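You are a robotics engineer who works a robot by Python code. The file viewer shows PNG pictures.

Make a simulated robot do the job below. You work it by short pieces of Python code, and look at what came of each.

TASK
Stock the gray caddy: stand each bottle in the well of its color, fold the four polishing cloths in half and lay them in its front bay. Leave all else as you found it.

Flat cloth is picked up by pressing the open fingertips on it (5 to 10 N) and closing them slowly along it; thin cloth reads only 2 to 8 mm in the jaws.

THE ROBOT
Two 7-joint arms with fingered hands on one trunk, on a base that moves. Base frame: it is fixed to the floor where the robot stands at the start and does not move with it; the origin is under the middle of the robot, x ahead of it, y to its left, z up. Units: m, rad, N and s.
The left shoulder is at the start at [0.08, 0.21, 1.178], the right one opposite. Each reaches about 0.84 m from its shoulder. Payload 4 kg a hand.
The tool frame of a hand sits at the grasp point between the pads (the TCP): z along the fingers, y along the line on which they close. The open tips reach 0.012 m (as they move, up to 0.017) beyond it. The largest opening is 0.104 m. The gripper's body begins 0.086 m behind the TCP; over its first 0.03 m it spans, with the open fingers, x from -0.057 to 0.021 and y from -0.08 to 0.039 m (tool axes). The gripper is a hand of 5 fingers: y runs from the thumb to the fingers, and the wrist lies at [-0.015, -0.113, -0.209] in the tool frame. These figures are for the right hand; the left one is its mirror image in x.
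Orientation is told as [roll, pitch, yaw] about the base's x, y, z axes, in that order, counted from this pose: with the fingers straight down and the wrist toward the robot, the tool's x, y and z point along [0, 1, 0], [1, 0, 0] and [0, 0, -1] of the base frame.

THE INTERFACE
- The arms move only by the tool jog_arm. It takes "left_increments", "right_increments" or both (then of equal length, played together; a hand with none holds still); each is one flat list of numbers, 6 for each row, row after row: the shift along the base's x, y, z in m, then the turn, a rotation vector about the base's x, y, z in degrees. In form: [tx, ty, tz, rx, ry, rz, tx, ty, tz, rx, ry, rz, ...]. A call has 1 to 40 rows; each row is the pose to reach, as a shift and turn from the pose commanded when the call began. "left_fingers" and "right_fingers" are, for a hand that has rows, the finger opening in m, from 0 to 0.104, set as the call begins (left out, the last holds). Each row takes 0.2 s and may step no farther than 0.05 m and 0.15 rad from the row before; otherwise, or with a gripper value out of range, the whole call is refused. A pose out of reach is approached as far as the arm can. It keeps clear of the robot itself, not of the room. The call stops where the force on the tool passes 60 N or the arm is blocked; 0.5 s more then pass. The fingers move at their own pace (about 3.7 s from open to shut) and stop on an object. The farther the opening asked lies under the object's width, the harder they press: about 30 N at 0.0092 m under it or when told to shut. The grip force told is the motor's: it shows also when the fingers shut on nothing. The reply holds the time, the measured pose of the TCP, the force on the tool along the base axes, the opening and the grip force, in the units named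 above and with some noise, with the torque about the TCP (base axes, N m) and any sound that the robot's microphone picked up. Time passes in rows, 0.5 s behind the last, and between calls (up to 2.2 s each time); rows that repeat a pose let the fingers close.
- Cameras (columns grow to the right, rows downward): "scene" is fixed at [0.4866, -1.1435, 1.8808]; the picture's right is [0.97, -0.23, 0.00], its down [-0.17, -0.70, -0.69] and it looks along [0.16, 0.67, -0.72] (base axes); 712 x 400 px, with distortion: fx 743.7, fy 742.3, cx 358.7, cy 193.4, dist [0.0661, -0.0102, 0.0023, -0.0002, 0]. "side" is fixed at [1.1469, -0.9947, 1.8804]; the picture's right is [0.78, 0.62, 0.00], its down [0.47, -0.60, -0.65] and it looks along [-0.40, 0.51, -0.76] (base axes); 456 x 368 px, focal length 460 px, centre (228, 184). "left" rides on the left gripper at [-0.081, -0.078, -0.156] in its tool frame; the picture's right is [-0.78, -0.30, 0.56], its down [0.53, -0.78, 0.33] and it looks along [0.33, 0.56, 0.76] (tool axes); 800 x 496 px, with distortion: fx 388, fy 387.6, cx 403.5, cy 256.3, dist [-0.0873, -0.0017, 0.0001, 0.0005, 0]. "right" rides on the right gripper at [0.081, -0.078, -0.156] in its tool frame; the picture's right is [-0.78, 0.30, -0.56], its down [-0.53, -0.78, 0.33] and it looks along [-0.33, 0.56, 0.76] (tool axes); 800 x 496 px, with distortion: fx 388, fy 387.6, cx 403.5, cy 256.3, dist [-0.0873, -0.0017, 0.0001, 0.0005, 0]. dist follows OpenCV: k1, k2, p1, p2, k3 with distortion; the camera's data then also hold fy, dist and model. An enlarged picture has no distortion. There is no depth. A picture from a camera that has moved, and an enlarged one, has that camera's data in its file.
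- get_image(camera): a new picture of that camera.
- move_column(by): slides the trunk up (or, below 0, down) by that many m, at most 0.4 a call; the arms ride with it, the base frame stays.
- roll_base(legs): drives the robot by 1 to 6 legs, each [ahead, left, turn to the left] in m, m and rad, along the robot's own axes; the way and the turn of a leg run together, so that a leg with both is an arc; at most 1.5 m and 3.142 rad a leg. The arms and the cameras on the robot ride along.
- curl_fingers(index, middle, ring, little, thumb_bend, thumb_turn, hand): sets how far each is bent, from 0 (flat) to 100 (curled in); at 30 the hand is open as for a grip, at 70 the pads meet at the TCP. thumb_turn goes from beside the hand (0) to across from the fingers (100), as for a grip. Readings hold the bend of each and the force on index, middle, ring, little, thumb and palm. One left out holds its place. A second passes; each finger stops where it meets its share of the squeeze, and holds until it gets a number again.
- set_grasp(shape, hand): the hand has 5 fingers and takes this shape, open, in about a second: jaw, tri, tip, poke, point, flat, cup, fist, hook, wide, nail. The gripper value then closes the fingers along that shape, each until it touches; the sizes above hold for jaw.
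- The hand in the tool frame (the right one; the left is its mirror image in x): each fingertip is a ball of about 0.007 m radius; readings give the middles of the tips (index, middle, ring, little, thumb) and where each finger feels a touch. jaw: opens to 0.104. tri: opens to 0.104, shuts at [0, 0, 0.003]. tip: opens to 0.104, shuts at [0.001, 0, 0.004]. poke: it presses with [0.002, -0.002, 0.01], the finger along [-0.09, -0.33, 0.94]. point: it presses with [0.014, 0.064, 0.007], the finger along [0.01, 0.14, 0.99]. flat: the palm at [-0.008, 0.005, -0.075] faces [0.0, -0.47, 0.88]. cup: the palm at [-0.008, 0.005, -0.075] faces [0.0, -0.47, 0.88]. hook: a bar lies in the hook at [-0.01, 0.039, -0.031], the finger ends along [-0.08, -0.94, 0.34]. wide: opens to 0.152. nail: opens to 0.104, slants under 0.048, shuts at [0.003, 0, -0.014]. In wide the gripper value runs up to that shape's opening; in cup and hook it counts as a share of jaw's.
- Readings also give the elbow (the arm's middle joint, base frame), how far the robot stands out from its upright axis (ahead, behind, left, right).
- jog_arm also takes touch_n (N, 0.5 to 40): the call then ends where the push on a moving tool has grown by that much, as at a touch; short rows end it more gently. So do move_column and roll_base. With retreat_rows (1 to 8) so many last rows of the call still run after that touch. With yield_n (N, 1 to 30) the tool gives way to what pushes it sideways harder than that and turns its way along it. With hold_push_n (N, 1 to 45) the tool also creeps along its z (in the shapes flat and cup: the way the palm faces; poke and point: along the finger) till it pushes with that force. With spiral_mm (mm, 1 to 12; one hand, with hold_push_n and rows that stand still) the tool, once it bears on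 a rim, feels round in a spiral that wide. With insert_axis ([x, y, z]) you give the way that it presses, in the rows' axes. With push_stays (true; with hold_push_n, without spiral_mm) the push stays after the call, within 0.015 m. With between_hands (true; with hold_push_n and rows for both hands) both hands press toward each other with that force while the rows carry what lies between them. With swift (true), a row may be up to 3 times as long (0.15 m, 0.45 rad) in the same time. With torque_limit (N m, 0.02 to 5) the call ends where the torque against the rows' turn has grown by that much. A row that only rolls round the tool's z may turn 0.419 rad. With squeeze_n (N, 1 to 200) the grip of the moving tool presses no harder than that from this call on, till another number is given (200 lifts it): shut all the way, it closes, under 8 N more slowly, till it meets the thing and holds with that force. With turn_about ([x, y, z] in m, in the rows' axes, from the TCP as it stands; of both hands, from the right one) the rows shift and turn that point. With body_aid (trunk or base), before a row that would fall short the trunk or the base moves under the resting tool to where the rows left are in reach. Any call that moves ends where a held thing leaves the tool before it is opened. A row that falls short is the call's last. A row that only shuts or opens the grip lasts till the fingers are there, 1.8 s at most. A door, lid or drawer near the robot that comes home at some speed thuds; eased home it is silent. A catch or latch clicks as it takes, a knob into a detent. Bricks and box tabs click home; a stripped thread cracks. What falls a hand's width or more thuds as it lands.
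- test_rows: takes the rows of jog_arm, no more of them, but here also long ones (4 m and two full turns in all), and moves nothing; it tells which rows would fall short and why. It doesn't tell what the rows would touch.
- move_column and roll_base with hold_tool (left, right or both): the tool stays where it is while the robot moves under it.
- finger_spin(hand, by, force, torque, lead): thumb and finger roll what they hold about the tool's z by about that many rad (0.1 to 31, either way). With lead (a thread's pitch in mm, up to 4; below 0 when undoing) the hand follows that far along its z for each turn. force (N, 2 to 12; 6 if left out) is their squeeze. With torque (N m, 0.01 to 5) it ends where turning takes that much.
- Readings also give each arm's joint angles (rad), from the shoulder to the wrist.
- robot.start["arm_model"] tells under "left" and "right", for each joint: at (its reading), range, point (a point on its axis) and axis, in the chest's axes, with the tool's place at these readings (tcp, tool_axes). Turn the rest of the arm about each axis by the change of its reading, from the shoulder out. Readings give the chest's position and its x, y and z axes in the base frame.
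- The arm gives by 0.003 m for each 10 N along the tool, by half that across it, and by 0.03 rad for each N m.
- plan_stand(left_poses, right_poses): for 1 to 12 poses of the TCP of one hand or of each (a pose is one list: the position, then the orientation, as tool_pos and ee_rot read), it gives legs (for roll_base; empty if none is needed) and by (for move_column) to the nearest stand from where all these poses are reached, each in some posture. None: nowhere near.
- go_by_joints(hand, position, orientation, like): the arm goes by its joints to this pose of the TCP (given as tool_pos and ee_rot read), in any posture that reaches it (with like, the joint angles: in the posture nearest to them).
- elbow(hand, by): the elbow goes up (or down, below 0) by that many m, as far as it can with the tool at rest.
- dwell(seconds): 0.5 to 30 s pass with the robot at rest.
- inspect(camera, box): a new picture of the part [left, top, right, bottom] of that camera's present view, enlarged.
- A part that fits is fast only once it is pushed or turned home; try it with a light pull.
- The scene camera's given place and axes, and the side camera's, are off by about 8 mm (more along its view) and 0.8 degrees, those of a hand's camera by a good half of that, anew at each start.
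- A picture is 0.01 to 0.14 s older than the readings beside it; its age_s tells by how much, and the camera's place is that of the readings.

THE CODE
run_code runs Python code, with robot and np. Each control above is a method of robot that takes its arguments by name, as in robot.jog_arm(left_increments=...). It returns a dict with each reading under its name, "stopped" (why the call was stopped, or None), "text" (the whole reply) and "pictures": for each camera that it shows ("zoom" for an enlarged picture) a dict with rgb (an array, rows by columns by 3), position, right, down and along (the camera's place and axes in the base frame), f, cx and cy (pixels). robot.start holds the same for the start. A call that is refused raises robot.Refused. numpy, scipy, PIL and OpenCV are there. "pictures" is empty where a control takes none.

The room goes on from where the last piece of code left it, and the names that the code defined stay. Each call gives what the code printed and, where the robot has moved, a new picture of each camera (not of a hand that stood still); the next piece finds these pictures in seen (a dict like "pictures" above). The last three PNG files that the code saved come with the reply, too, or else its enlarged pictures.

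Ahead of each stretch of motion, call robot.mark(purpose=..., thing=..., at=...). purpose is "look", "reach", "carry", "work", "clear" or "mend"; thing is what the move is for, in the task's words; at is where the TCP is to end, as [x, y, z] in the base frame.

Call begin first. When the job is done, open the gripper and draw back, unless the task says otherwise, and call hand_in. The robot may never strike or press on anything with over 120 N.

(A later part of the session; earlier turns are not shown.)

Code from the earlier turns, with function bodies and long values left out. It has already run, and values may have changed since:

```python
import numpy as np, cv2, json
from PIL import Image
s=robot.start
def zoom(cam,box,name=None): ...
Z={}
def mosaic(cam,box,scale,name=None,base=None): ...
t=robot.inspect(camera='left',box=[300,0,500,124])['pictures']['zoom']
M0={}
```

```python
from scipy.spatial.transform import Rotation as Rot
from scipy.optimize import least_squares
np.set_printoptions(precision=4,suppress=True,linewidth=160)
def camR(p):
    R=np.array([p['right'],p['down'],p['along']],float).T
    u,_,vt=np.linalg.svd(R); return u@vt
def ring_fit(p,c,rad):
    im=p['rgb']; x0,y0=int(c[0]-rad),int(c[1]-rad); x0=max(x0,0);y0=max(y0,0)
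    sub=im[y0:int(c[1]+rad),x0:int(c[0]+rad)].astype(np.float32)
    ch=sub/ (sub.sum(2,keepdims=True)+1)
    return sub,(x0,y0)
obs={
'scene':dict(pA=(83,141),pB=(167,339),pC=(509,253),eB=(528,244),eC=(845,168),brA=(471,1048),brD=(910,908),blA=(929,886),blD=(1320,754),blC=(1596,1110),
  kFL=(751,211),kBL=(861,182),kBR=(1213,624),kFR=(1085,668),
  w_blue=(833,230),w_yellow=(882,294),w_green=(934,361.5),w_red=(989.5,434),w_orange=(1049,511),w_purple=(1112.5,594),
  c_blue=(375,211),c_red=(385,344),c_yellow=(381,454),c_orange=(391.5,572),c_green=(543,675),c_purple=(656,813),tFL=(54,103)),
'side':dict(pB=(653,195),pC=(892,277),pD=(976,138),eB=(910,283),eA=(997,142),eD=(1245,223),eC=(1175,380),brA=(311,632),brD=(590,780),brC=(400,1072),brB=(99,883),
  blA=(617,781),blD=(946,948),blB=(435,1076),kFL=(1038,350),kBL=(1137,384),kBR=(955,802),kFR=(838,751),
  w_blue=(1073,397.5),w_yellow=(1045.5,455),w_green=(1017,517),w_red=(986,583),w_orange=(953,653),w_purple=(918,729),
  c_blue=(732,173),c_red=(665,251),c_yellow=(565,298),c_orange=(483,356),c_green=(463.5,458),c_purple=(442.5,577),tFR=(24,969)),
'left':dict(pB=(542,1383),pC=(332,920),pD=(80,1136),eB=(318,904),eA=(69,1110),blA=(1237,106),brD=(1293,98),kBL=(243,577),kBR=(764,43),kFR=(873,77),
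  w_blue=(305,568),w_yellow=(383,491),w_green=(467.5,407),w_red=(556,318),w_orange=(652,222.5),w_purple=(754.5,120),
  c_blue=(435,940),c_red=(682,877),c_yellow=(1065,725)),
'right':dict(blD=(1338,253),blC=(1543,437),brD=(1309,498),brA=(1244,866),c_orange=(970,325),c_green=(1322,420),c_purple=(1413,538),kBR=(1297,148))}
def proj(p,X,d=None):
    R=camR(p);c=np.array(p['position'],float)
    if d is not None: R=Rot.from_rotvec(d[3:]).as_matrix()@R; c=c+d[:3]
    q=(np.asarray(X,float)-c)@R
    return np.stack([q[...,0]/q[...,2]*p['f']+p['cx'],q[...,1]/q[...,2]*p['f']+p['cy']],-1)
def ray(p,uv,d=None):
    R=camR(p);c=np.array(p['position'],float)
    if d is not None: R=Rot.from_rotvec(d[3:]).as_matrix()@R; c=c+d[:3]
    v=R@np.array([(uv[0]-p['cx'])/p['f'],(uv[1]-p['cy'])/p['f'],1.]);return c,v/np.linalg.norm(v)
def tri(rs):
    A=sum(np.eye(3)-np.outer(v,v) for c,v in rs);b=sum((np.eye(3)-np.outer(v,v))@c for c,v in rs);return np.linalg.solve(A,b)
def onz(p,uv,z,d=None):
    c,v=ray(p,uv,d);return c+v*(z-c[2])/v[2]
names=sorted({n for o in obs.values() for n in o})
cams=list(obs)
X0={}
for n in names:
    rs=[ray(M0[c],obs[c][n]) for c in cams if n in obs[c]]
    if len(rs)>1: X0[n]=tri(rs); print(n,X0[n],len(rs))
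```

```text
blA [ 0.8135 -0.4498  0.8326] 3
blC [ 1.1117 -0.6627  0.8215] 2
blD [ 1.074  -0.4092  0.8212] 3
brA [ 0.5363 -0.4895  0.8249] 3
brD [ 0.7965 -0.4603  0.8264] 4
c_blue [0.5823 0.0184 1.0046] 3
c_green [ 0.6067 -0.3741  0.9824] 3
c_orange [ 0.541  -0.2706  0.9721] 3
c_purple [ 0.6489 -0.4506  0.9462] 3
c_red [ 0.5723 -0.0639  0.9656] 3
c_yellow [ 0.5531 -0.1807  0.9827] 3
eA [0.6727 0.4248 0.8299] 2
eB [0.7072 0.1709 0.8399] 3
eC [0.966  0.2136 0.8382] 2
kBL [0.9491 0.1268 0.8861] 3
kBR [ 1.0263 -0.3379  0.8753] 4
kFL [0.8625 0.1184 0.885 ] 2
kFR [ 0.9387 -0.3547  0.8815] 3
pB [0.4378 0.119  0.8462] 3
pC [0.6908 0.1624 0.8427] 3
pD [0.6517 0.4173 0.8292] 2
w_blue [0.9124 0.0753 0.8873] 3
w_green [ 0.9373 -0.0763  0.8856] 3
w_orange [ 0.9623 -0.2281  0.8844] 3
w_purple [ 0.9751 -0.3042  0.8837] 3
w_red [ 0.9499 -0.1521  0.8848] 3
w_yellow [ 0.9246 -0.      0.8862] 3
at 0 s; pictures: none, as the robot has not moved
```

```python
R0=np.array([[0,1,0],[1,0,0],[0,0,-1]],float).T
def rpy2R(e): return Rot.from_euler('xyz',e).as_matrix()@R0
def R2rpy(R): return Rot.from_matrix(R@R0.T).as_euler('xyz')
tablepts=[n for n in names if n[0] in 'pe' or n[:2] in('br','bl')]
blockpts=[n for n in names if n[0] in 'kw']
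def BA(obs,extra=None):
    nm=[n for n in names if n in X0 or n in tablepts]
    Xi={n:(X0[n] if n in X0 else onz(M0[[c for c in cams if n in obs[c]][0]],obs[[c for c in cams if n in obs[c]][0]][n],0.83)) for n in nm}
    def unpack(v):
        D={c:v[6*i:6*i+6] for i,c in enumerate(cams)}
        o=6*len(cams);zt,zb=v[o:o+2];o+=2
        X={n:v[o+3*i:o+3*i+3] for i,n in enumerate(nm)}
        return D,zt,zb,X
    def res(v):
        D,zt,zb,X=unpack(v);r=[]
        for c in cams:
            k=1 if c in('scene','side') else 0.6
            r+=list(D[c][:3]/(0.006*k))+list(D[c][3:]/(np.radians(0.55)*k))
            for n,uv in obs[c].items():
                if n in X: r+=list((proj(M0[c],X[n],D[c])-uv)/(2.0 if n[0]=='c' else 1.2))
        for n in nm:
            if n in tablepts: r.append((X[n][2]-zt)/0.0007)
            if n in blockpts: r.append((X[n][2]-zb)/0.0003)
        if extra: r+=extra(D)
        return np.array(r)
    v0=np.concatenate([np.zeros(6*len(cams)),[0.83,0.885]]+[Xi[n] for n in nm])
    so=least_squares(res,v0,loss='soft_l1',x_scale=0.01)
    return unpack(so.x),so
(D,zt,zb,X),so=BA(obs)
print(zt,zb,so.cost)
for c in cams: print(c,D[c][:3],np.degrees(D[c][3:]))
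for n in X: print(n,X[n],{c:np.round(proj(M0[c],X[n],D[c])-obs[c][n],1).tolist() for c in cams if n in obs[c]})
def tips(r,h):
    return np.array(r[h+'_tool_pos'])+np.array(r[h+'_fingertips'])@rpy2R(r[h+'_ee_rot']).T
ims=[]
for c in cams:
    im=M0[c]['rgb'].copy()
    for h in('left','right'):
        for P in tips(s,h):
            uv=proj(M0[c],P,D[c]);dist=(P-M0[c]['position'])@M0[c]['along']
            if dist>0.05: cv2.circle(im,(int(round(uv[0]*8)),int(round(uv[1]*8))),int(0.007/dist*M0[c]['f']*8),(0,255,0),1,cv2.LINE_AA,3)
    ims.append(im)
def crop(im,c,w=200,k=2):
    pad=cv2.copyMakeBorder(im,w,w,w,w,cv2.BORDER_CONSTANT)
    return cv2.resize(pad[int(c[1])+w//2:int(c[1])+w//2+w,int(c[0])+w//2:int(c[0])+w//2+w],None,fx=400/w,fy=400/w,interpolation=cv2.INTER_CUBIC)
g=lambda a:(255*(a/255.)**0.6).astype(np.uint8)
Image.fromarray(g(np.vstack([np.hstack([crop(ims[0],(220,110),130),crop(ims[0],(410,80),130),crop(ims[0],(60,750),130),crop(ims[0],(280,740),130)]),
 np.hstack([crop(ims[1],(625,40),110),crop(ims[1],(745,80),110),crop(ims[1],(315,380),110),crop(ims[3],(1250,730),220)]),
 np.hstack([crop(ims[2],(300,700),220),crop(ims[2],(480,1160),220),crop(ims[2],(300,700),220)*0,crop(ims[2],(300,700),220)*0])]))).save('t.png')
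```

```text
0.8222144807305773 0.8711217160228737 14.720725063727194
scene [-0.0048 -0.0015 -0.0032] [-0.7701  0.0392 -0.235 ]
side [0.0012 0.0015 0.0008] [-0.1    -0.0111  0.1845]
left [-0.002   0.0033  0.0004] [-0.2775  0.4116  0.1649]
right [ 0.0039 -0.0033  0.0004] [-0.3183 -0.3584 -0.179 ]
blA [ 0.8131 -0.4555  0.8219] {'scene': [0.0, -0.4], 'side': [-0.3, -0.0], 'left': [0.0, -0.2]}
blB [ 0.8519 -0.7119  0.8222] {'side': [-0.0, 0.0]}
blC [ 1.1112 -0.6765  0.8222] {'scene': [-0.1, 0.3], 'right': [-0.1, -0.4]}
blD [ 1.0731 -0.4197  0.8222] {'scene': [-0.2, 0.8], 'side': [0.5, -0.3], 'right': [0.3, -0.3]}
brA [ 0.5379 -0.4992  0.8224] {'scene': [-0.1, -0.2], 'side': [-0.4, 0.7], 'right': [-0.2, -0.1]}
brB [ 0.5715 -0.7561  0.8222] {'side': [-0.0, 0.0]}
brC [ 0.832  -0.7243  0.8222] {'side': [-0.0, 0.0]}
brD [ 0.7976 -0.4675  0.8222] {'scene': [-0.2, -0.7], 'side': [0.7, 0.4], 'left': [0.2, 0.0], 'right': [0.1, 0.8]}
c_blue [0.5802 0.0229 0.9882] {'scene': [-0.6, 0.7], 'side': [1.3, -1.0], 'left': [0.2, -0.2]}
c_green [ 0.6074 -0.3824  0.9806] {'scene': [0.1, 0.2], 'side': [0.3, -0.4], 'right': [0.0, 0.1]}
c_orange [ 0.542  -0.2791  0.9698] {'scene': [0.1, 0.2], 'side': [0.8, -1.0], 'right': [0.1, 0.2]}
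c_purple [ 0.6498 -0.4594  0.9448] {'scene': [-1.1, 1.5], 'side': [-0.2, 0.5], 'right': [0.1, -2.0]}
c_red [ 0.57   -0.062   0.9489] {'scene': [-0.7, 0.5], 'side': [0.5, -0.2], 'left': [-0.1, -0.3]}
c_yellow [ 0.5508 -0.1829  0.9691] {'scene': [-0.1, 0.7], 'side': [-0.0, -0.8], 'left': [-0.2, -0.2]}
eA [0.6674 0.431  0.8223] {'side': [0.7, -0.3], 'left': [0.7, 0.3]}
eB [0.7054 0.175  0.822 ] {'scene': [0.2, -0.1], 'side': [-0.7, -0.6], 'left': [-0.2, -0.3]}
eC [0.9653 0.2096 0.8223] {'scene': [-0.1, 0.2], 'side': [0.2, -0.0]}
eD [0.9273 0.4663 0.8222] {'side': [0.0, 0.0]}
kBL [0.9494 0.1284 0.8711] {'scene': [-0.5, -0.3], 'side': [-0.1, -0.0], 'left': [-0.2, -0.9]}
kBR [ 1.0272 -0.3438  0.8711] {'scene': [0.6, -0.9], 'side': [0.1, -0.4], 'left': [0.6, 0.4], 'right': [0.1, 0.4]}
kFL [0.8613 0.1134 0.8711] {'scene': [0.3, -0.1], 'side': [-0.3, -0.2]}
kFR [ 0.9391 -0.3584  0.871 ] {'scene': [0.9, -1.4], 'side': [-0.3, -1.8], 'left': [0.6, -0.4]}
pA [0.3876 0.3847 0.8222] {'scene': [0.0, -0.0]}
pB [0.4308 0.1279 0.8223] {'scene': [-0.0, 0.2], 'side': [-0.2, 0.1], 'left': [-0.2, -0.0]}
pC [0.6896 0.1679 0.8223] {'scene': [0.3, -0.6], 'side': [-0.5, 2.2], 'left': [-0.1, 0.4]}
pD [0.6461 0.4227 0.8222] {'side': [0.2, -0.1], 'left': [0.2, 0.1]}
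w_blue [0.913  0.0774 0.8712] {'scene': [0.4, 0.3], 'side': [-0.2, 0.5], 'left': [-0.3, 0.6]}
w_green [ 0.9382 -0.0765  0.8711] {'scene': [0.0, 0.4], 'side': [-0.2, 0.2], 'left': [-0.5, 0.1]}
w_orange [ 0.9635 -0.2302  0.8712] {'scene': [-0.2, 0.5], 'side': [0.0, 0.5], 'left': [-0.4, 0.2]}
w_purple [ 0.9763 -0.3072  0.8712] {'scene': [0.1, 0.4], 'side': [-0.4, 0.4], 'left': [-0.5, 0.4]}
w_red [ 0.9509 -0.1533  0.8711] {'scene': [0.0, 0.1], 'side': [0.1, -0.0], 'left': [0.0, 0.1]}
w_yellow [0.9254 0.0008 0.8711] {'scene': [-0.3, -0.1], 'side': [0.2, 0.3], 'left': [0.0, -0.1]}
at 0 s; pictures: t.png
```

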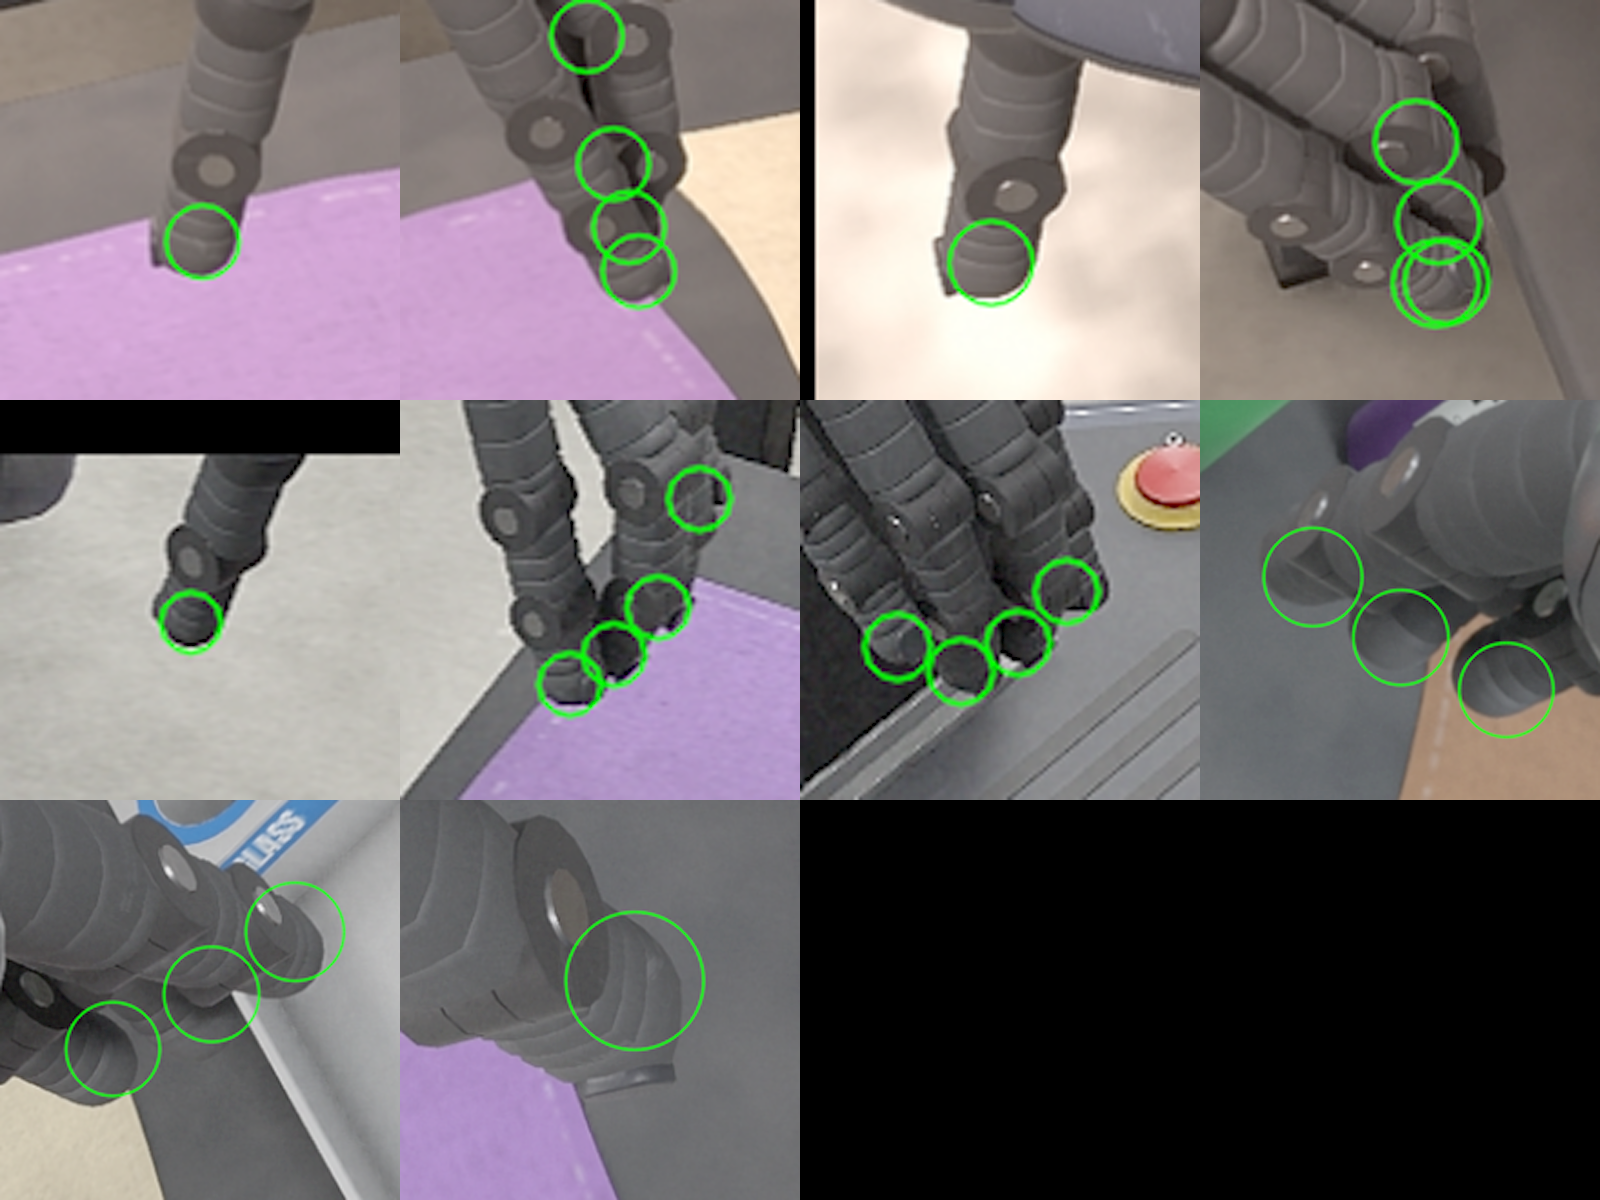

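```python
TL,TR=tips(s,'left'),tips(s,'right')
anch=[('scene',TL[4],(0,-0.5),1.5),('scene',TR[4],(0.3,-1.0),1.5),('scene',TL[0],(0,-1),2),('side',TL[4],(0,-0.5),1.2),('side',TL[0],(0,-1),1.5),('side',TR[2],(0,-0.5),1.5),
 ('left',TL[2],(-11,6),3),('left',TL[0],(-8,11),3),('left',TL[4],(-9,14),5),('right',TR[2],(-6,-10),3),('right',TR[0],(-5.5,-8),3)]
anch=[(c,P,proj(M0[c],P,D[c])+np.array(o),sg) for c,P,o,sg in anch]
def extra(Dd):
    r=[]
    for c,P,uv,sg in anch: r+=list((proj(M0[c],P,Dd[c])-uv)/sg)
    return r
(D,zt,zb,X),so=BA(obs,extra)
print(zt,zb,so.cost)
for c in cams: print(c,D[c][:3],np.degrees(D[c][3:]))
for n in X: print(n,X[n])
print(np.round(extra(D),1))
def ortho(p,d,z,xr,yr,res=0.0005):
    # picture: up=+x, left=+y
    xs=np.arange(xr[1],xr[0],-res);ys=np.arange(yr[1],yr[0],-res)
    G=np.stack([np.repeat(xs[:,None],len(ys),1),np.repeat(ys[None],len(xs),0),np.full((len(xs),len(ys)),z)],-1)
    uv=proj(p,G,d).astype(np.float32)
    if 'dist' in p and p['dist'] is not None:
        k=p['dist'];x=(uv[...,0]-p['cx'])/p['f'];y=(uv[...,1]-p['cy'])/p['f'];r2=x*x+y*y
        q=1+k[0]*r2+k[1]*r2**2
        u=(x*q+2*k[2]*x*y+k[3]*(r2+2*x*x))*p['f']+p['cx'];v=(y*q+k[2]*(r2+2*y*y)+2*k[3]*x*y)*p['fy']+p['cy']
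        u[r2>2.5]=-10
        uv=np.stack([u,v],-1).astype(np.float32)
    behind=((G-p['position'])@p['along'])<0.01
    uv[behind]=-10
    return cv2.remap(p['rgb'],uv[...,0],uv[...,1],cv2.INTER_LINEAR)
cols=['blue','yellow','green','red','orange','purple']
rows=[]
for c in ['scene','side','left']:
    row=[]
    for k in cols:
        w=X['w_'+k]
        o=ortho(M0[c],D[c],zb,(w[0]-0.04,w[0]+0.04),(w[1]-0.04,w[1]+0.04),0.00032)[:250,:250]
        # radial profile of saturation
        hsv=cv2.cvtColor(o,cv2.COLOR_RGB2HSV)[...,1].astype(np.float32)
        pol=cv2.warpPolar(hsv,(125,90),(125,125),125,cv2.WARP_POLAR_LINEAR)
        th=(np.percentile(pol,95)+np.percentile(pol,20))/2
        ri=[np.argmax(a>th) for a in pol];ro=[124-np.argmax(a[::-1]>th) for a in pol]
        print(c,k,'inner d %.1f outer %.1f'%(np.median(ri)*0.64,np.median(ro)*0.64))
        row.append(o)
    rows.append(np.hstack(row))
Image.fromarray(np.vstack(rows)).save('t.png')
```

```text
0.8226679779649012 0.8714604277274192 19.438401010664577
scene [-0.0071 -0.0015 -0.0015] [-0.859   0.0291 -0.3623]
side [0.0017 0.0004 0.001 ] [-0.1748  0.0811  0.1143]
left [-0.0011  0.0005  0.0002] [-0.2443  0.4263  0.1127]
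right [ 0.0028 -0.0051  0.0009] [-0.2832 -0.393  -0.2387]
blA [ 0.8127 -0.4576  0.8223]
blB [ 0.8511 -0.7139  0.8227]
blC [ 1.1106 -0.6793  0.8227]
blD [ 1.0728 -0.4224  0.8227]
brA [ 0.537  -0.501   0.8228]
brB [ 0.5703 -0.7577  0.8227]
brC [ 0.8311 -0.7264  0.8227]
brD [ 0.7972 -0.4696  0.8226]
c_blue [0.5808 0.0197 0.9891]
c_green [ 0.607  -0.3844  0.981 ]
c_orange [ 0.5417 -0.2809  0.9699]
c_purple [ 0.6493 -0.4613  0.9453]
c_red [ 0.5705 -0.0649  0.9499]
c_yellow [ 0.5512 -0.1853  0.9702]
eA [0.6684 0.4278 0.8228]
eB [0.7062 0.1719 0.8224]
eC [0.9659 0.2058 0.8227]
eD [0.9283 0.4617 0.8227]
kBL [0.9499 0.1251 0.8714]
kBR [ 1.027  -0.3464  0.8715]
kFL [0.8618 0.1102 0.8714]
kFR [ 0.9388 -0.3609  0.8713]
pA [0.3891 0.3816 0.8227]
pB [0.4317 0.1252 0.8228]
pC [0.6903 0.1648 0.8228]
pD [0.6472 0.4194 0.8227]
w_blue [0.9135 0.0742 0.8715]
w_green [ 0.9384 -0.0794  0.8715]
w_orange [ 0.9634 -0.233   0.8715]
w_purple [ 0.9761 -0.3099  0.8715]
w_red [ 0.9509 -0.1561  0.8715]
w_yellow [ 0.9257 -0.0023  0.8715]
[-0.6 -0.5  0.4 -0.2 -0.5 -0.2  0.3 -0.3  0.3 -0.1  1.   0.1  1.3  0.7  0.1 -0.9 -0.3 -0.7  0.2  1.1 -0.   0.5]
scene blue inner d 57.0 outer 71.4
scene yellow inner d 46.1 outer 62.1
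scene green inner d 54.4 outer 69.8
scene red inner d 42.2 outer 58.2
scene orange inner d 49.9 outer 66.6
scene purple inner d 39.0 outer 53.1
side blue inner d 55.0 outer 72.3
side yellow inner d 45.1 outer 62.1
side green inner d 53.8 outer 69.8
side red inner d 41.6 outer 58.2
side orange inner d 49.9 outer 66.2
side purple inner d 38.4 outer 54.4
left blue inner d 56.3 outer 71.0
left yellow inner d 46.1 outer 62.1
left green inner d 54.4 outer 69.8
left red inner d 42.6 outer 58.2
left orange inner d 50.2 outer 65.9
left purple inner d 38.4 outer 54.4
at 0 s; pictures: t.png
```

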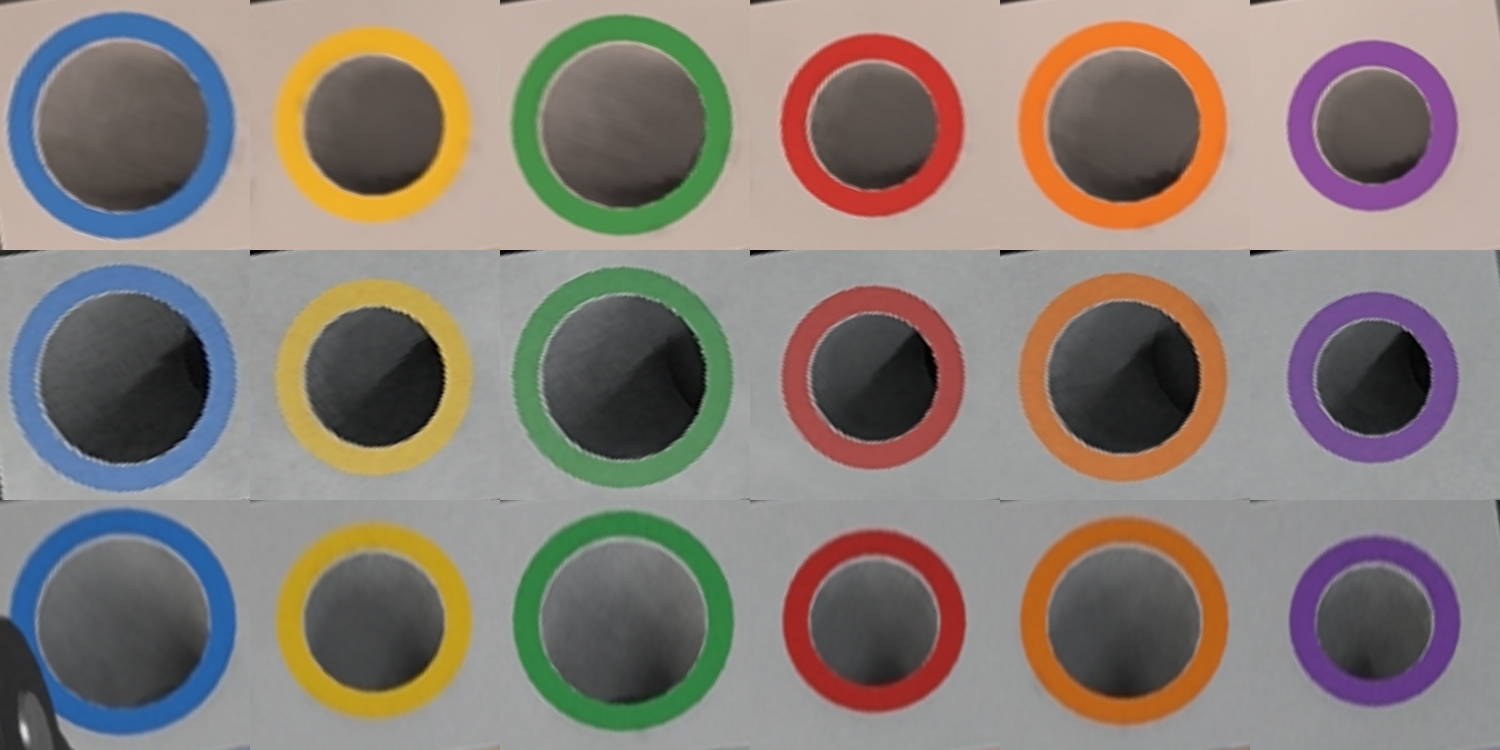

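```python
BD=dict(blue=0.050,yellow=0.040,green=0.048,red=0.036,orange=0.044,purple=0.032)
def circ(c,r,z,n=48):
    a=np.linspace(0,2*np.pi,n);return np.stack([c[0]+r*np.cos(a),c[1]+r*np.sin(a),np.full(n,z)],-1)
def poly(im,uv,col=(0,255,255),closed=False):
    cv2.polylines(im,[np.round(uv*8).astype(np.int32)],closed,col,1,cv2.LINE_AA,3)
out=[]
for c in ['scene','side']:
    row=[]
    for k in cols:
        b=X['c_'+k]
        # view in the vertical plane through the axis, facing the camera
        v=b[:2]-(M0[c]['position'][:2]+D[c][:2]);v/=np.linalg.norm(v);t=np.array([v[1],-v[0],0])
        us=np.arange(-0.04,0.04,0.00033);zs=np.arange(1.01,0.79,-0.00033)
        G=np.array([b[0],b[1],0])+us[None,:,None]*t+zs[:,None,None]*np.array([0,0,1.])
        uv=proj(M0[c],G,D[c]).astype(np.float32)
        o=cv2.remap(M0[c]['rgb'],uv[...,0],uv[...,1],cv2.INTER_CUBIC)
        o=g(o).copy()
        for sgn in(-1,1):
            x=int(round((sgn*BD[k]/2+0.04)/0.00033))
            for y in range(0,o.shape[0],12): o[y:y+3,x]=(0,255,255)
        for z in np.arange(0.82,1.01,0.01):
            y=int((1.01-z)/0.00033);o[y,:12 if round(z*100)%5 else 30]=(255,255,0)
        row.append(o)
    out.append(np.hstack(row))
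Image.fromarray(np.vstack(out)).save('t.png')
o=ortho(M0['side'],D['side'],zt,(0.3,1.25),(-0.85,0.6),0.001)
o2=ortho(M0['scene'],D['scene'],zt,(0.3,1.25),(-0.85,0.6),0.001)
o=np.where(o.sum(2,keepdims=True)>0,o,o2)
Image.fromarray(g(o)).save('t2.png')
for n,a,b in [('sidewall FL top',(484,299),(817,288)),('sidewall FR top',(764,787),(583,646)),('front FL top',(478,313),(811,297)),('front FR bottom',(758,828),(578,668))]:
    print(n,tri([ray(M0['scene'],a,D['scene']),ray(M0['side'],b,D['side'])]))
print('table FL',onz(M0['scene'],(54,103),zt-0.002,D['scene']),'FR',onz(M0['side'],(24,969),zt-0.002,D['side']))
for uv in [(1316,195),(1112,1149),(1230,770)]: print(onz(M0['side'],uv,zt-0.002,D['side']))
```

```text
sidewall FL top [0.6558 0.0741 0.8569]
sidewall FR top [ 0.7313 -0.393   0.8565]
front FL top [0.6511 0.075  0.8433]
front FR bottom [ 0.728  -0.3945  0.8226]
table FL [0.3696 0.4422 0.8207] FR [ 0.5778 -0.8341  0.8207]
[0.9678 0.553  0.8207]
[ 1.2234 -0.478   0.8207]
[ 1.1708 -0.1602  0.8207]
at 0 s; pictures: t.png, t2.png
```

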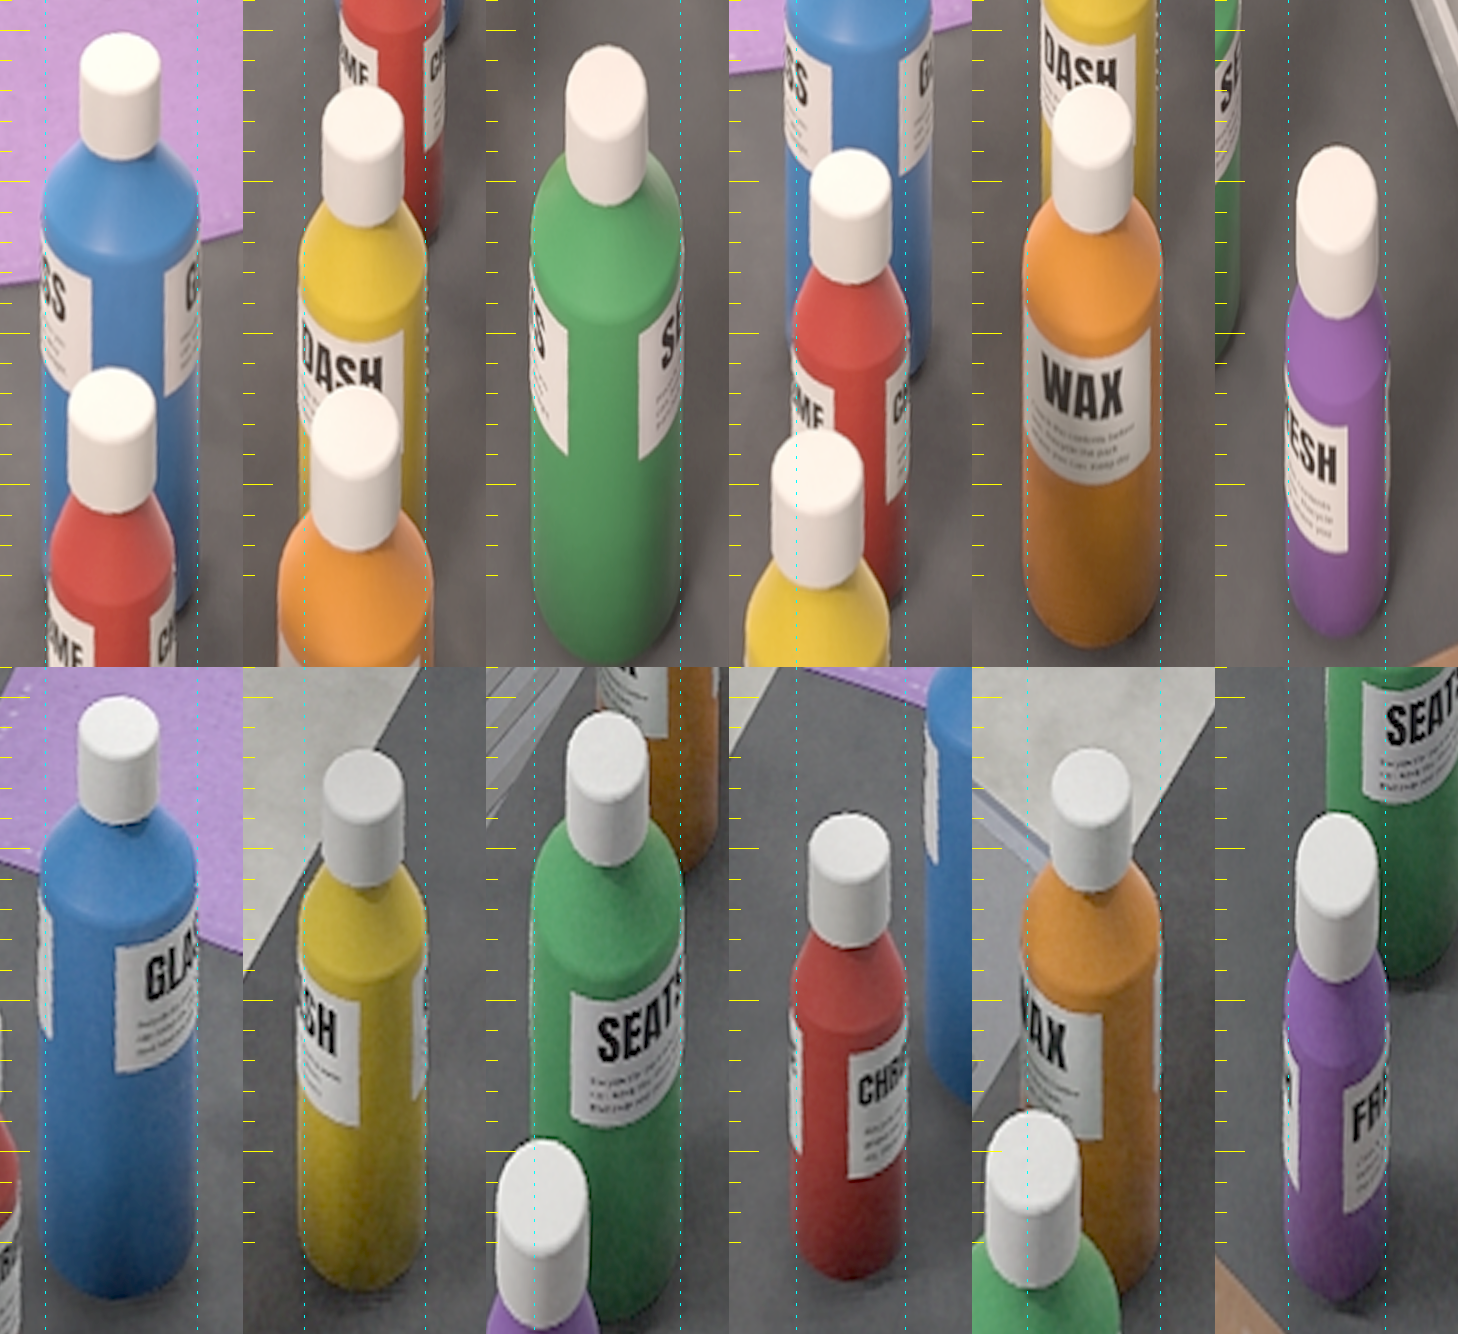

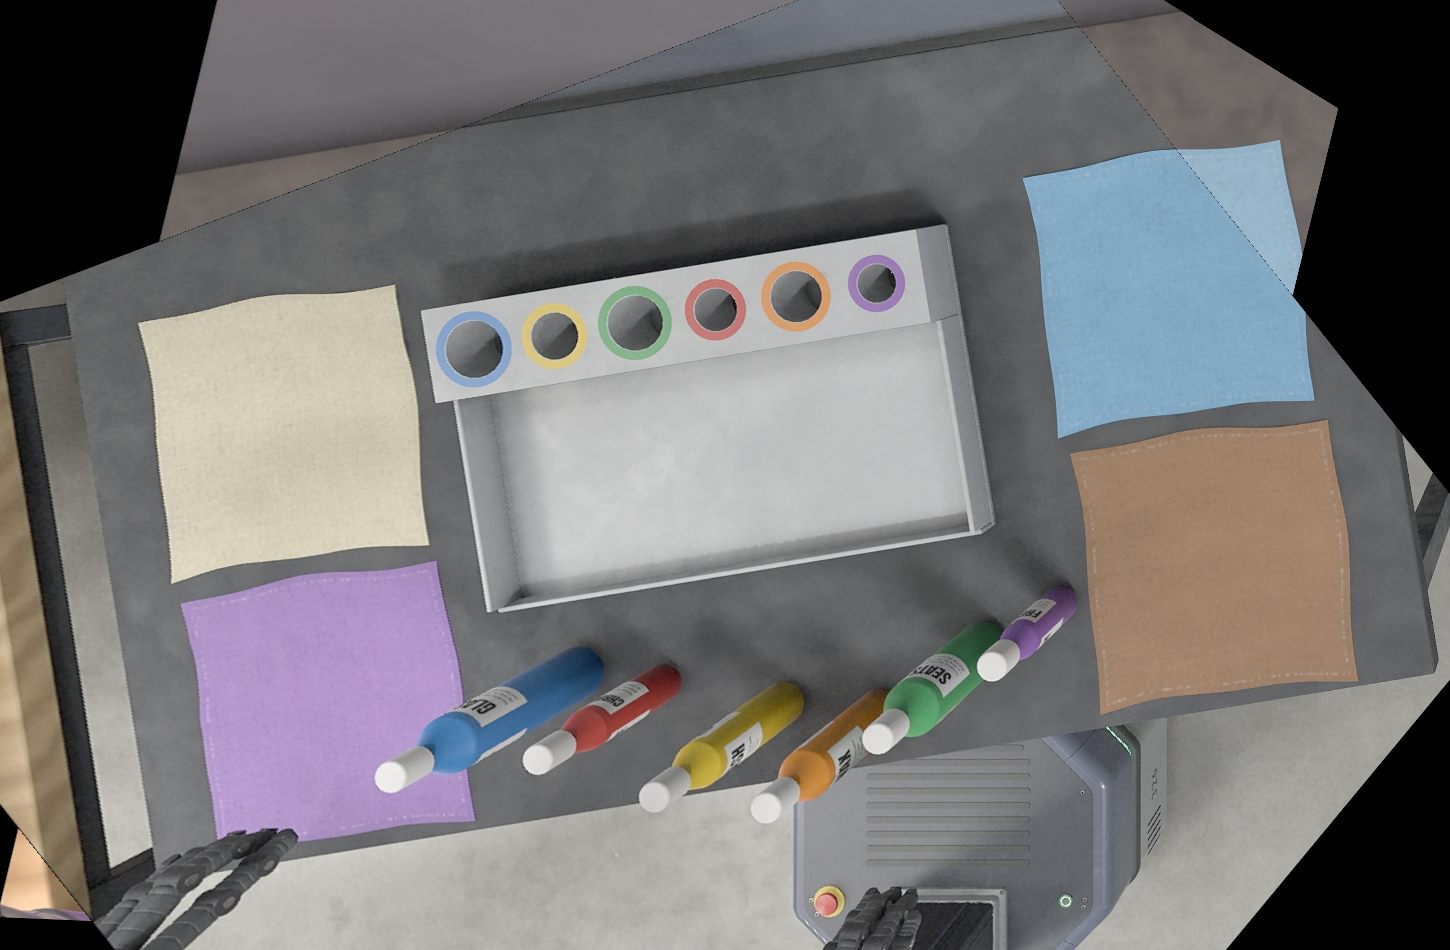

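```python
BD=dict(blue=0.052,yellow=0.042,green=0.050,red=0.038,orange=0.046,purple=0.034)
TH=np.arctan2(-(X['w_purple'][0]-X['w_blue'][0]),-(X['w_purple'][1]-X['w_blue'][1]))*-1
print(np.degrees(TH))
U=np.array([np.cos(TH),np.sin(TH),0]);V=np.array([-np.sin(TH),np.cos(TH),0]);ZZ=np.array([0,0,1.])
def uvz(P): P=np.asarray(P,float);return np.stack([P@U,P@V,P[...,2]],-1)
def W(u,v,z): return u*U+v*V+z*ZZ
for n in X: print(n,uvz(X[n]))
Ma=mosaic('scene',[0,0,260,400],2.5,'a')
Mb=mosaic('side',[0,0,300,368],2.5,'b')
Mc=mosaic('right',[0,230,600,496],1.6,'c')
```

```text
9.257057002097476
blA [ 0.7285 -0.5824  0.8223]
blB [ 0.7252 -0.8415  0.8227]
blC [ 0.9869 -0.8491  0.8227]
blD [ 0.9908 -0.5894  0.8227]
brA [ 0.4495 -0.5808  0.8228]
brB [ 0.441  -0.8396  0.8227]
brC [ 0.7035 -0.8506  0.8227]
brD [ 0.7113 -0.5917  0.8226]
c_blue [ 0.5764 -0.074   0.9891]
c_green [ 0.5372 -0.4771  0.981 ]
c_orange [ 0.4894 -0.3644  0.9699]
c_purple [ 0.5666 -0.5597  0.9453]
c_red [ 0.5526 -0.1558  0.9499]
c_yellow [ 0.5142 -0.2715  0.9702]
eA [0.7286 0.3147 0.8228]
eB [0.7246 0.0561 0.8224]
eC [0.9864 0.0477 0.8227]
eD [0.9904 0.3064 0.8227]
kBL [ 0.9576 -0.0294  0.8714]
kBR [ 0.9579 -0.5071  0.8715]
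kFL [ 0.8683 -0.0299  0.8714]
kFR [ 0.8685 -0.5072  0.8713]
pA [0.4454 0.314  0.8227]
pB [0.4462 0.0541 0.8228]
pC [0.7078 0.0516 0.8228]
pD [0.7063 0.3098 0.8227]
w_blue [ 0.9135 -0.0737  0.8715]
w_green [ 0.9134 -0.2294  0.8715]
w_orange [ 0.9134 -0.3849  0.8715]
w_purple [ 0.9135 -0.4629  0.8715]
w_red [ 0.9134 -0.3071  0.8715]
w_yellow [ 0.9133 -0.1512  0.8715]
at 0 s; pictures: a.png, b.png, c.png
```

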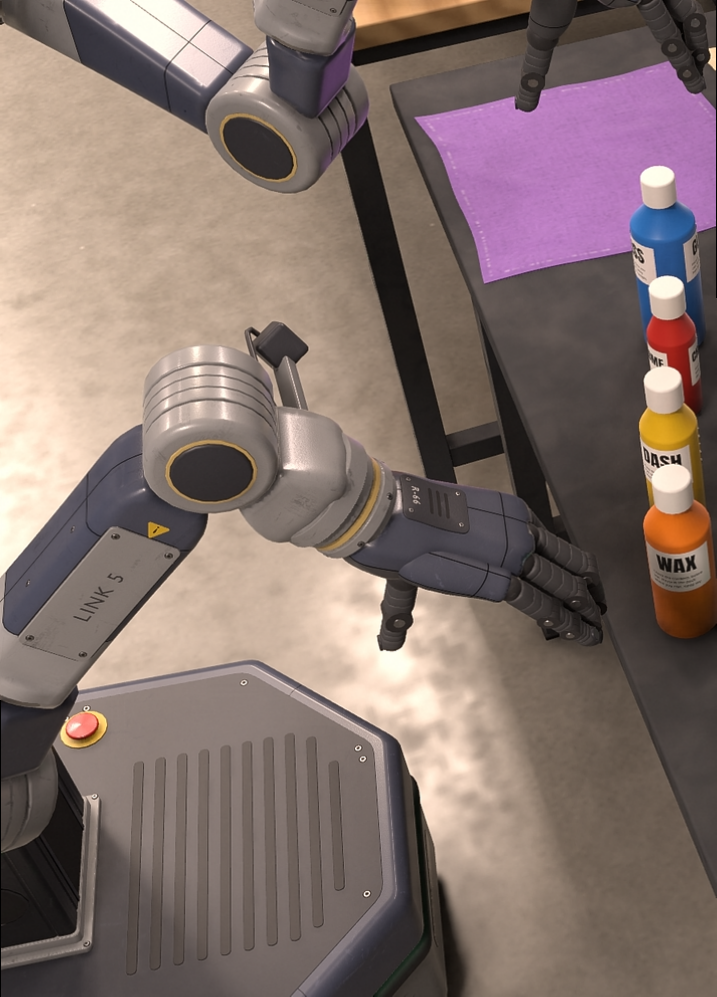

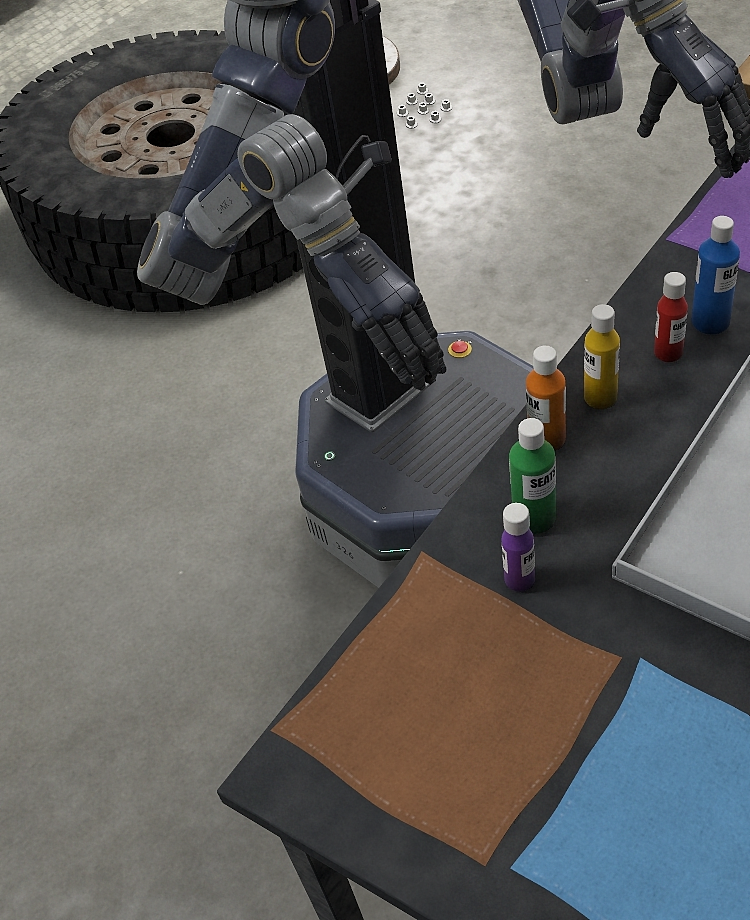

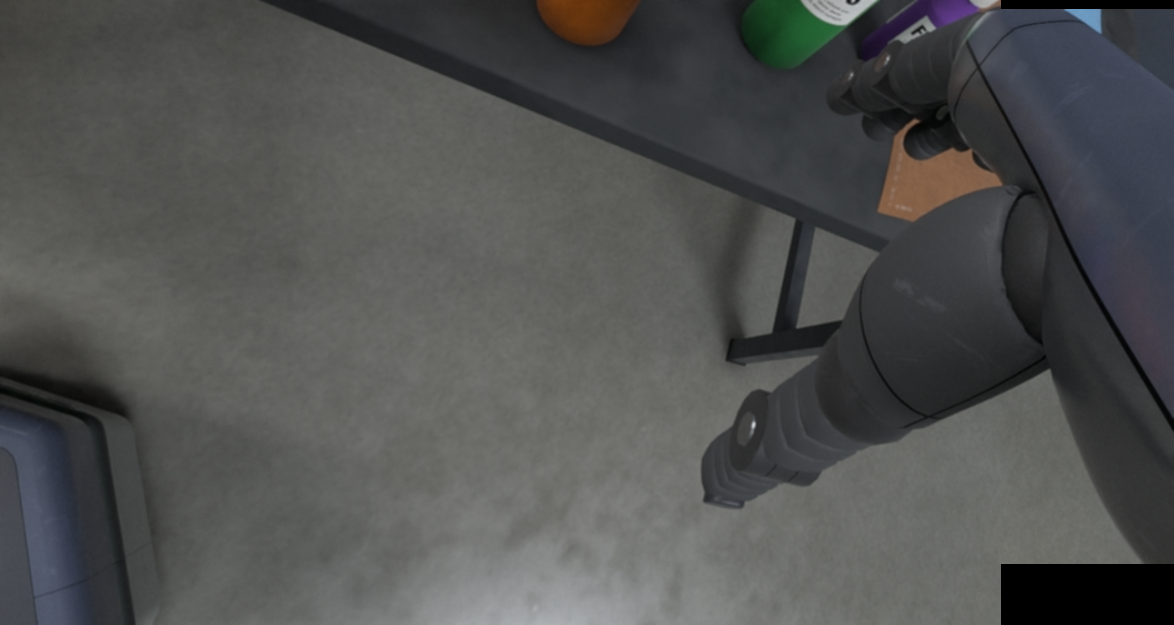

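```python
btn=tri([ray(Ma,(84,727),D['scene']),ray(Mb,(460,348),D['side'])]);print('button',btn)
zbase=btn[2]-0.01
for uv in [(255,660),(395,735),(425,905)]: print('base',onz(Ma,uv,zbase,D['scene']))
for uv in [(475,332),(297,470),(302,392),(365,540)]: print('base',onz(Mb,uv,zbase,D['side']))
print('col',onz(Ma,(97,797),zbase,D['scene']),onz(Ma,(92,950),zbase,D['scene']))
print('skirt',onz(Mc,(128,417),0.05,D['right']),onz(Ma,(413,778),0.1,D['scene']))
print('right leg foot',uvz(onz(Mc,(735,363),0,D['right'])),uvz(onz(Mc,(727,360),0,D['right'])))
for uv in [(285,840),(322,915),(360,915)]:
    c,v=ray(Mb,uv,D['side']);print('side leg',[uvz(c+v*(u-c@U)/(v@U)) for u in (0.47,0.5)])
for uv in [(480,330),(520,495),(548,510)]:
    c,v=ray(Ma,uv,D['scene']);print('left leg',[uvz(c+v*(u-c@U)/(v@U)) for u in (0.47,0.5)])
print('tire',[uvz(onz(Mb,uv,0,D['side'])) for uv in [(290,290),(200,312),(100,300)]],'nuts',uvz(onz(Mb,(430,122),0,D['side'])))
AM=s['arm_model']
def fk(h,q,full=False):
    m=AM[h];R=np.eye(3);t=np.zeros(3);P=[];A=[]
    for i in range(7):
        a=np.array(m['axis'][i]);a/=np.linalg.norm(a);p=np.array(m['point'][i])
        P.append(R@p+t);A.append(R@a)
        Ri=Rot.from_rotvec(a*(q[i]-m['at'][i])).as_matrix()
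        t=t+R@(p-Ri@p);R=R@Ri
    tcp=R@np.array(m['tcp'])+t;Rt=R@np.array(m['tool_axes']).T
    return (tcp,Rt,np.array(P),np.array(A)) if full else (tcp,Rt)
def ik(h,p,R,q0,marg=0.03,it=80):
    rg=np.array(AM[h]['range']);lo,hi=rg[:,0]+marg,rg[:,1]-marg;q=np.clip(np.array(q0,float),lo,hi)
    for _ in range(it):
        t,Rt,P,A=fk(h,q,True)
        e=np.r_[p-t,0.25*Rot.from_matrix(R@Rt.T).as_rotvec()]
        if np.linalg.norm(e)<2e-4: break
        J=np.vstack([np.cross(A,t-P).T,0.25*A.T]);free=np.ones(7,bool)
        for _2 in range(4):
            Jf=J*free;dq=Jf.T@np.linalg.solve(Jf@Jf.T+4e-4*np.eye(6),e)
            bad=((q<=lo+1e-9)&(dq<0))|((q>=hi-1e-9)&(dq>0))
            if not bad.any(): break
            free&=~bad
        q=np.clip(q+dq*min(1,0.3/(np.abs(dq).max()+1e-9)),lo,hi)
    return q,np.linalg.norm(e)
def Rz(a): return Rot.from_euler('z',a).as_matrix()
def Rh(yaw=0,pitch=0,roll=0):  # degrees, relative to the table frame
    return Rz(TH+np.radians(yaw))@Rot.from_euler('xy',np.radians([roll,pitch])).as_matrix()@R0
def tochest(st,P,R):
    u,v,hd,zc=st;Rc=Rz(TH+np.radians(hd));return Rc.T@(P-W(u,v,zc)),Rc.T@R
qR=np.array(s['right_joint angles']);qL0=np.array([1.44,0.862,0.897,2.007,-0.951,-1.707,-0.045])
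print(fk('right',qR)[0],fk('left',qL0))
for ql in ([1.44,0.862,-0.897,2.007,0.951,-1.707,0.045],): print(fk('left',ql))
```

```text
button [-0.0695  0.173   0.2693]
base [0.1042 0.2294 0.2593]
base [0.2467 0.0923 0.2593]
base [ 0.263  -0.1204  0.2593]
base [-0.0849  0.2349  0.2593]
base [-0.0966 -0.2455  0.2593]
base [-0.237  -0.1027  0.2593]
base [ 0.1159 -0.2813  0.2593]
col [-0.0554  0.0861  0.2593] [-0.0522 -0.0941  0.2593]
skirt [ 0.2481 -0.1006  0.05  ] [0.2401 0.1488 0.1   ]
right leg foot [ 0.4633 -0.8786  0.    ] [ 0.4646 -0.8612  0.    ]
side leg [array([ 0.47  , -0.8926,  0.6934]), array([ 0.5   , -0.9089,  0.7642])]
side leg [array([ 0.47  , -0.8916,  0.4623]), array([ 0.5   , -0.9079,  0.5468])]
side leg [array([ 0.47  , -0.8432,  0.3389]), array([ 0.5   , -0.8625,  0.4308])]
left leg [array([0.47  , 0.3683, 0.4957]), array([0.5   , 0.6296, 0.2663])]
left leg [array([0.47  , 0.3225, 0.2734]), array([0.5   , 0.5761, 0.0071])]
left leg [array([0.47  , 0.1135, 0.4595]), array([0.5   , 0.3325, 0.2241])]
tire [array([-0.6883,  0.3767,  0.    ]), array([-0.8286,  0.207 , -0.    ]), array([-1.0719,  0.1214,  0.    ])] nuts [-0.7917  1.1504  0.    ]
[ 0.4081 -0.3834 -0.1932] (array([-0.1886,  0.4949, -0.1959]), array([[-0.2575, -0.9663,  0.0022],
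       [-0.9663,  0.2575, -0.0013],
       [ 0.0007, -0.0025, -1.    ]]))
(array([ 0.4079,  0.3865, -0.1943]), array([[ 0.0008,  1.    ,  0.0028],
       [ 1.    , -0.0008, -0.0014],
       [-0.0014,  0.0028, -1.    ]]))
at 0 s; pictures: none, as the robot has not moved
```

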